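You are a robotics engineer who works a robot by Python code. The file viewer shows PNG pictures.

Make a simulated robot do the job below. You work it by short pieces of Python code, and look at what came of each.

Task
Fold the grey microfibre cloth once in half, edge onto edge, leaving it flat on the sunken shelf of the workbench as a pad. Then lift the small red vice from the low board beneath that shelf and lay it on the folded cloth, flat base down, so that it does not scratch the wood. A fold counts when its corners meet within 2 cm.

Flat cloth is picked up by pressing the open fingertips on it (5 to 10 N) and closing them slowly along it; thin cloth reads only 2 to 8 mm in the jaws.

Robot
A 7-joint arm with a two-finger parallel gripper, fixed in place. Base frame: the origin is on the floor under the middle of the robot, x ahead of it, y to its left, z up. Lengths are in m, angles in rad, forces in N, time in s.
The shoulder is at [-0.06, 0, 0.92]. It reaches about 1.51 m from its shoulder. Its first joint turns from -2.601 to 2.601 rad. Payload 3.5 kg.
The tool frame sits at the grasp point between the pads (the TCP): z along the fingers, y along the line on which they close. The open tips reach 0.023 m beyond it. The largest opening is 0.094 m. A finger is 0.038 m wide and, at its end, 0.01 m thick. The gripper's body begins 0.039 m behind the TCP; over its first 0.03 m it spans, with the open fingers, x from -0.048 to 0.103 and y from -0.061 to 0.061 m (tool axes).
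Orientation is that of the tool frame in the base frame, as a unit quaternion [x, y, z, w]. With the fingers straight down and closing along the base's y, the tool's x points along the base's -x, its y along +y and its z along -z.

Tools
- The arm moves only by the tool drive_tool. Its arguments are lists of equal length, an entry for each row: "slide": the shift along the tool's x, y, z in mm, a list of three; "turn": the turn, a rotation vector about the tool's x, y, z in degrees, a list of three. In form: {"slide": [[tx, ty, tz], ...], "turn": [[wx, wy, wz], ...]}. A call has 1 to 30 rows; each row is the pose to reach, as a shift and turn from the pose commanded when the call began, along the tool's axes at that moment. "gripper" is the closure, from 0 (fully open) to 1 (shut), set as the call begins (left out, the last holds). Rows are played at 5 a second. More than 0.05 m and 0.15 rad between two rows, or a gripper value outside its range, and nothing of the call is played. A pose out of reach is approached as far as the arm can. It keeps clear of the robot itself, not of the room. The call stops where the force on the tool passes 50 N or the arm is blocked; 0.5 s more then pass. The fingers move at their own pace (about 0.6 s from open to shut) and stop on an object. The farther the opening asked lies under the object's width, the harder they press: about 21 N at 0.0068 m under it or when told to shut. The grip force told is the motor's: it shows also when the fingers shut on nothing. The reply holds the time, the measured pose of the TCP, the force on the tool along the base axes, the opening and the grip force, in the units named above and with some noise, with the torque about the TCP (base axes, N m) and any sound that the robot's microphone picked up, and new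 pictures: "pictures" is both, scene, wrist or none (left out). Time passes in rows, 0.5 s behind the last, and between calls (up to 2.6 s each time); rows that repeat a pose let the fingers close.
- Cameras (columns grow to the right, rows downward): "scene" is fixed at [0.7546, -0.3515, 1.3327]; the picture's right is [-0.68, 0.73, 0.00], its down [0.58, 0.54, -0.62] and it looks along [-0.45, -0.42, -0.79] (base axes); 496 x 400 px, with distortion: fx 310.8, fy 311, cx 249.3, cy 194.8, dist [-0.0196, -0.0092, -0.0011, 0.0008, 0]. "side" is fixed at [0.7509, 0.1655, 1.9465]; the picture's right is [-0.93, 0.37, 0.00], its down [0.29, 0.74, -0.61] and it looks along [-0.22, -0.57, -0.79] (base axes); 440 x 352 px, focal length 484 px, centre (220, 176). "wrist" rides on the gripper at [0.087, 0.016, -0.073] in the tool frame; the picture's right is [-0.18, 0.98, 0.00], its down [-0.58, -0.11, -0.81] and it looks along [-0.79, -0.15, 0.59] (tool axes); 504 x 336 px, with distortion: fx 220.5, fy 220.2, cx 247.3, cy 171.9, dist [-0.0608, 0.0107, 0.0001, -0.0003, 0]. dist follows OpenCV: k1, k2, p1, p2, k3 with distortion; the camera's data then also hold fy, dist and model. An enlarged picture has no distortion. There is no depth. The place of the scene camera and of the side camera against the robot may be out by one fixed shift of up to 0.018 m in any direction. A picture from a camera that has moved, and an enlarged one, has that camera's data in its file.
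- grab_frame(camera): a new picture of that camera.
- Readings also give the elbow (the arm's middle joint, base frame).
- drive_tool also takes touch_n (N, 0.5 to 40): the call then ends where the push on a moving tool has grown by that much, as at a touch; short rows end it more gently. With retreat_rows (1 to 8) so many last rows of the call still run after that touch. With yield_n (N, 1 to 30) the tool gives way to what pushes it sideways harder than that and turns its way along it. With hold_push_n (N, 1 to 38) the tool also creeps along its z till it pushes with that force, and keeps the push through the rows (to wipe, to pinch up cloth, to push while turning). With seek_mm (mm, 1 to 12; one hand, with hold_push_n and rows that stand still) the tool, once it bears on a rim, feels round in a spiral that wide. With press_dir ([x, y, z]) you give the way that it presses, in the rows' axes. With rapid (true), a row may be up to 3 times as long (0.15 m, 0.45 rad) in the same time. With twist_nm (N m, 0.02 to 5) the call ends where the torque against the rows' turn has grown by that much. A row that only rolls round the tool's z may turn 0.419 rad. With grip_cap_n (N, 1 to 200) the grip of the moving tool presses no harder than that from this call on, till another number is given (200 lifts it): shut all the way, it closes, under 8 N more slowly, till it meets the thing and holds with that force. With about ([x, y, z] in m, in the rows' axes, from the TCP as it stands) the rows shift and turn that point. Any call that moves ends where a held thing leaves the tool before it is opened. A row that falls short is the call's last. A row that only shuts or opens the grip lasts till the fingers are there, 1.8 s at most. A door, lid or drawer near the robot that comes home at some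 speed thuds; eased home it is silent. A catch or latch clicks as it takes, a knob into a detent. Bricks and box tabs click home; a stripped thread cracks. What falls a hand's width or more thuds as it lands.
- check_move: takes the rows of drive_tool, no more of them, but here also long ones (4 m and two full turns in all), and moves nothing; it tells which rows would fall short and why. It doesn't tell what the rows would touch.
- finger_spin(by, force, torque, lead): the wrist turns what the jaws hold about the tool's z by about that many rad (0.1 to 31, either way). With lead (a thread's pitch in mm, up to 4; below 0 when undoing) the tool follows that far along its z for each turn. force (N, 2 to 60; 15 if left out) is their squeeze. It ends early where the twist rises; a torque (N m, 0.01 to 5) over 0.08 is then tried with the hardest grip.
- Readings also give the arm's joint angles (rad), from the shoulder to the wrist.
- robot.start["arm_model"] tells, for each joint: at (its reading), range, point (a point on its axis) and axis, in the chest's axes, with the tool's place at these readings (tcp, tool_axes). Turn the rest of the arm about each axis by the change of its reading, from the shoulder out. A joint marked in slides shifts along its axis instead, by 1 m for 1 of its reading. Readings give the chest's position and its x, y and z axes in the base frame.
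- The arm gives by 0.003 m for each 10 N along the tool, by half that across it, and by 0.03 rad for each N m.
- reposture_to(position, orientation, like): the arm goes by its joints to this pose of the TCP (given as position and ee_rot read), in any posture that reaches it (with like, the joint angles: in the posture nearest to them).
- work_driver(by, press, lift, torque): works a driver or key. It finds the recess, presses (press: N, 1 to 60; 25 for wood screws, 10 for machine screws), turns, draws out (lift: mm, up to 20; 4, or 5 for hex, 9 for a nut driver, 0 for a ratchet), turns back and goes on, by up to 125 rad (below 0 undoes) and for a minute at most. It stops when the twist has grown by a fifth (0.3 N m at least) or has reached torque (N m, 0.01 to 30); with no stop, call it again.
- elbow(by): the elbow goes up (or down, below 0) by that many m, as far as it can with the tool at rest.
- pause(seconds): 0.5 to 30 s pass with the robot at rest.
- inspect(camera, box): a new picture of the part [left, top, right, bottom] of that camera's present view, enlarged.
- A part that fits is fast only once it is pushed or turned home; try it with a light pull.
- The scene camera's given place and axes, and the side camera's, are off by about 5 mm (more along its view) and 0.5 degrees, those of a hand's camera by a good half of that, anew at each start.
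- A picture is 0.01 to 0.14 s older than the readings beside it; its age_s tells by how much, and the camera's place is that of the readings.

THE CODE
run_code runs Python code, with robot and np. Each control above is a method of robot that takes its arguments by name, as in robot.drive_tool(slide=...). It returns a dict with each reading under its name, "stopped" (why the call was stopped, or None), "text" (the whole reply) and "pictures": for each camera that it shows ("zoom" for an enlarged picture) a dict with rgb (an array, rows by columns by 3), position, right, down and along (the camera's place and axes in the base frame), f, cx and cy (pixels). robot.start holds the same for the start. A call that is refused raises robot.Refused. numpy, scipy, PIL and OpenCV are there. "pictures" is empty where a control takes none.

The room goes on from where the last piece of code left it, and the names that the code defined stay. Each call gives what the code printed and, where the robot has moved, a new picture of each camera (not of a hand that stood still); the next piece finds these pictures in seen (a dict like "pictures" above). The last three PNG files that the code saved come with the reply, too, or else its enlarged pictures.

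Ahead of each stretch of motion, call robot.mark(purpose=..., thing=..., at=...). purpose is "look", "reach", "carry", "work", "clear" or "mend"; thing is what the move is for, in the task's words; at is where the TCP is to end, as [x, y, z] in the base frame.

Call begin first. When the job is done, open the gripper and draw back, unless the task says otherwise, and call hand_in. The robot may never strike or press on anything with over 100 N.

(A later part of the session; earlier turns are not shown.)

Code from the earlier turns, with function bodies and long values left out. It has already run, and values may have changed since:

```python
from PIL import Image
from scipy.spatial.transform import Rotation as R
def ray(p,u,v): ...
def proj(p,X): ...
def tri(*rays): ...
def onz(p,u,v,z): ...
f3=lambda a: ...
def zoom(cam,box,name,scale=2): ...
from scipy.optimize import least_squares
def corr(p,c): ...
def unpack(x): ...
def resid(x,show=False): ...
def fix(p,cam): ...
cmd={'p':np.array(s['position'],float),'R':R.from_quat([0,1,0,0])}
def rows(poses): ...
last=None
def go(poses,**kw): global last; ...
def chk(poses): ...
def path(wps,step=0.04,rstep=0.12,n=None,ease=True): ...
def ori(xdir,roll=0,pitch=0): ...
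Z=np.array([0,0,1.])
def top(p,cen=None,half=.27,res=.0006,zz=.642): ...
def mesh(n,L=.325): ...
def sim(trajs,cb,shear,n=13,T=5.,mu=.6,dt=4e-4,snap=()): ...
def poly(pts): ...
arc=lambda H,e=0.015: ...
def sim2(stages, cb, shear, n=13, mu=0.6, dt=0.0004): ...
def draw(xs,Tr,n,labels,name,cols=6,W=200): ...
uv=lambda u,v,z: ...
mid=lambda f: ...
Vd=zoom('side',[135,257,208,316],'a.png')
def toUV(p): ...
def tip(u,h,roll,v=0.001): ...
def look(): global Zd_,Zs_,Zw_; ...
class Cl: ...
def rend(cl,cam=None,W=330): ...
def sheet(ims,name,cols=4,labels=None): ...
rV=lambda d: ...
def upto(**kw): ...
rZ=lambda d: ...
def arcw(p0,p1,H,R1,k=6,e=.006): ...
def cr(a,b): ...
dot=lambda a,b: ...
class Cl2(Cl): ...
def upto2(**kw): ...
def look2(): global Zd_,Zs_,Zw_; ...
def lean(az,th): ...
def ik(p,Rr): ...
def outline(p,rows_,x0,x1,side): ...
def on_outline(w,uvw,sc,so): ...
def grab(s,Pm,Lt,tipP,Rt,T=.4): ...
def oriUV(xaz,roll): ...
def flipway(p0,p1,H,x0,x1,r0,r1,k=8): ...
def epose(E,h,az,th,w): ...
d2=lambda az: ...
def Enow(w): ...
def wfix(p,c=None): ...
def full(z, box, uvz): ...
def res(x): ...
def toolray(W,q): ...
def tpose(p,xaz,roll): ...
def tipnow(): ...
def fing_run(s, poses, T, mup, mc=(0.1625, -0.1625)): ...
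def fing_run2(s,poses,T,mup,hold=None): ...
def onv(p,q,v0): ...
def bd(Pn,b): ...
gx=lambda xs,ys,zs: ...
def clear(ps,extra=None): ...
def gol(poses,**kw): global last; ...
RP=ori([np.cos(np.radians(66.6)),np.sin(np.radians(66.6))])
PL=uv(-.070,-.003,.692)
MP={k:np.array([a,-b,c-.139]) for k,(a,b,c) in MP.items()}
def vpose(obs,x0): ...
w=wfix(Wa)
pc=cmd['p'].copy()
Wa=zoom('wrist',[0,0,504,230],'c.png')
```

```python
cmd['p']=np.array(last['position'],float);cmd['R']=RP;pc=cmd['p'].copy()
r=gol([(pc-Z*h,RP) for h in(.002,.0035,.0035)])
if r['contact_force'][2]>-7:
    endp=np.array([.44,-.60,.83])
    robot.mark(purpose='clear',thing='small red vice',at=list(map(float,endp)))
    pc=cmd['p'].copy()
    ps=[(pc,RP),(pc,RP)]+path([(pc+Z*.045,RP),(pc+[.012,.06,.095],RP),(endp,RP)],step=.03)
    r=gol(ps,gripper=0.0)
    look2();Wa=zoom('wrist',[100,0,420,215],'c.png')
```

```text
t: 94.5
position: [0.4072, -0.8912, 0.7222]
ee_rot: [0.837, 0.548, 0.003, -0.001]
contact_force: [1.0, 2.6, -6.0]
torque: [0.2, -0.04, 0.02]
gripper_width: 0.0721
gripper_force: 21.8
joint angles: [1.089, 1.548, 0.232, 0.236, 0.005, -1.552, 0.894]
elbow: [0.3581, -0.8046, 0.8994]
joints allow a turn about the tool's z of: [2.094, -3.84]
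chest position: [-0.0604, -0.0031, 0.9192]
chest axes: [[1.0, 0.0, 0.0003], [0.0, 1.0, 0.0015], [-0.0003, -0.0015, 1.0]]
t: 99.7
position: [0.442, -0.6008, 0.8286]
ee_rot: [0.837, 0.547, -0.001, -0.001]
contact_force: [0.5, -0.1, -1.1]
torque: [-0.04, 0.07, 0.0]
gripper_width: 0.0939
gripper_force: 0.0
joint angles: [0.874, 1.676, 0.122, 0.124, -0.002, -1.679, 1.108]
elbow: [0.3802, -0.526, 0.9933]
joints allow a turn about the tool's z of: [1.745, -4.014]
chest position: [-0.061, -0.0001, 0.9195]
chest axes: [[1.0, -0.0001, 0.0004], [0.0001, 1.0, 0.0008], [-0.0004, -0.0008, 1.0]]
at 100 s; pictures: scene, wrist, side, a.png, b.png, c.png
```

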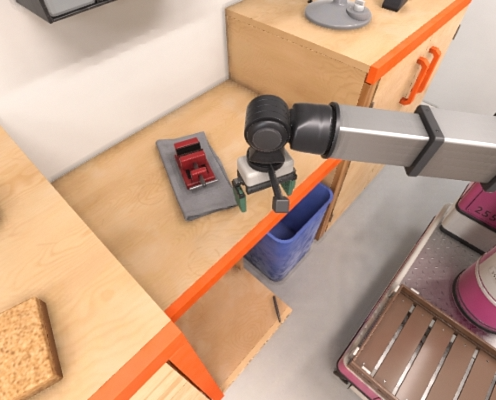

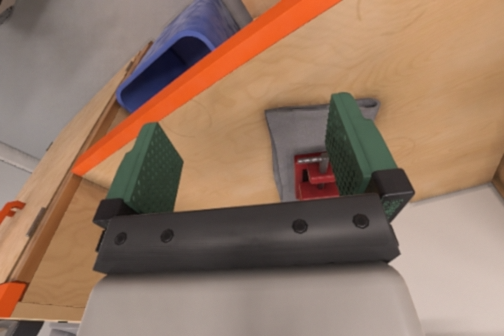

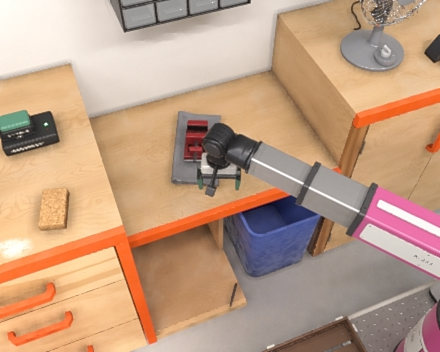

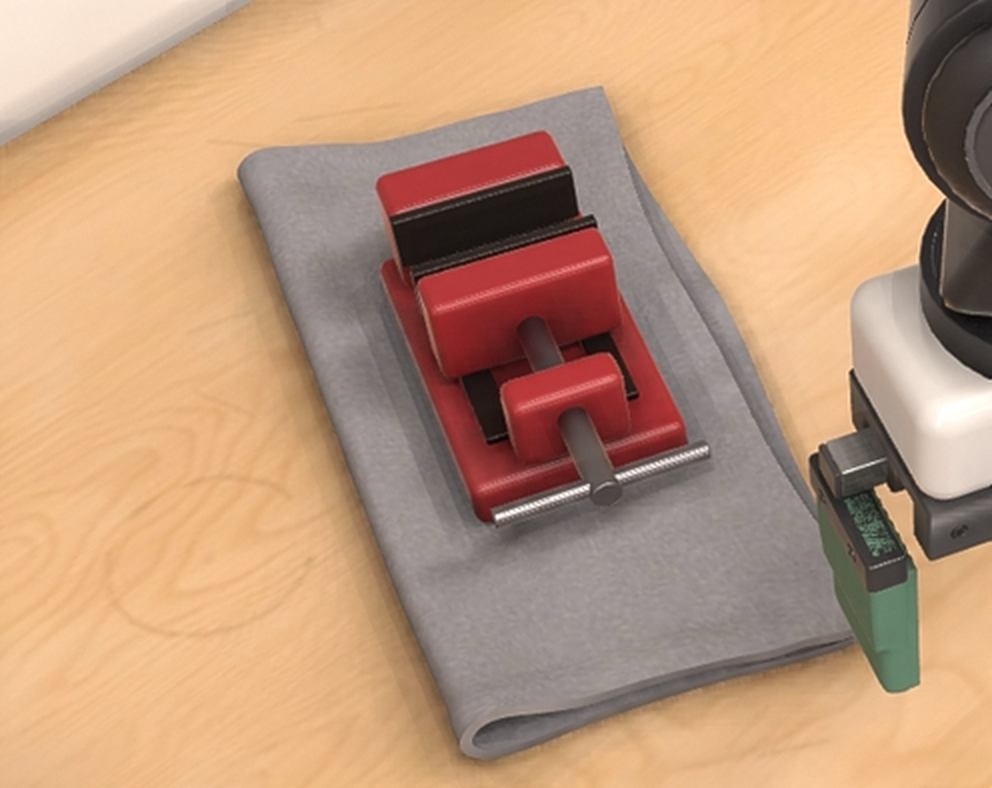

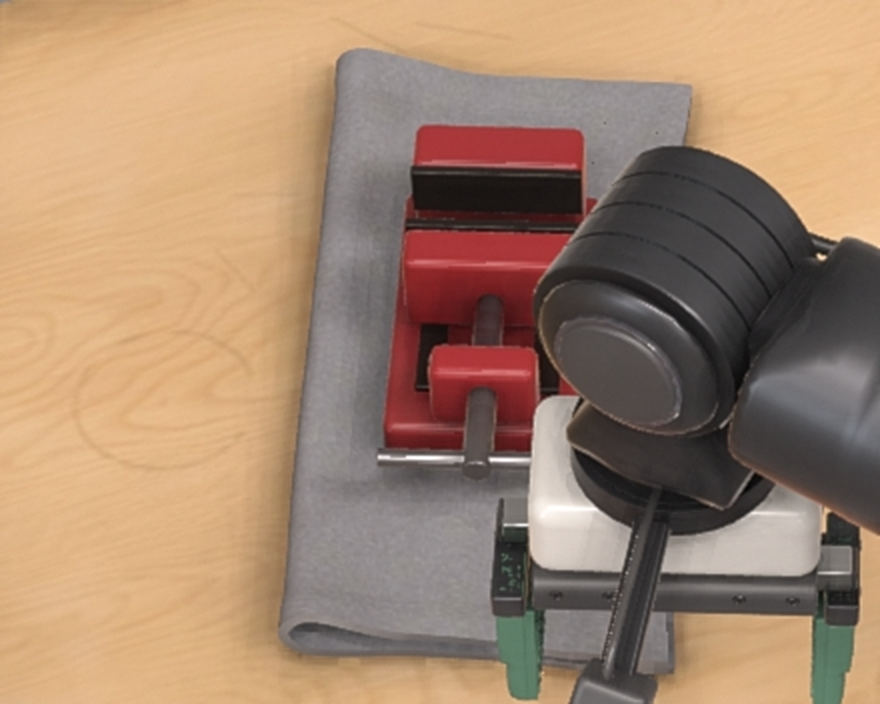

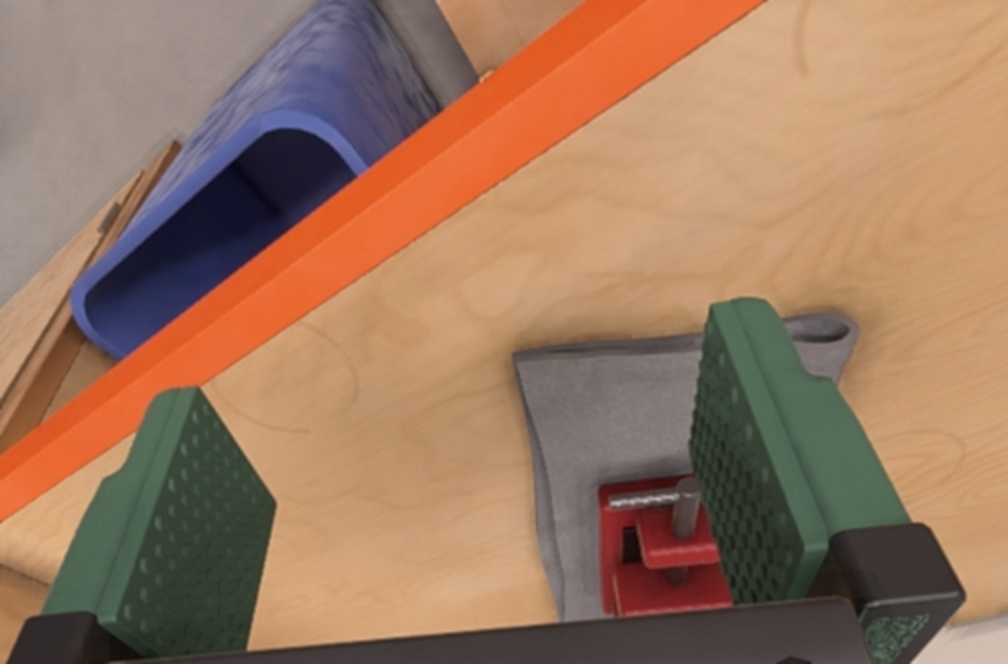

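Request:
hand_in()

```text
Handed in.
```

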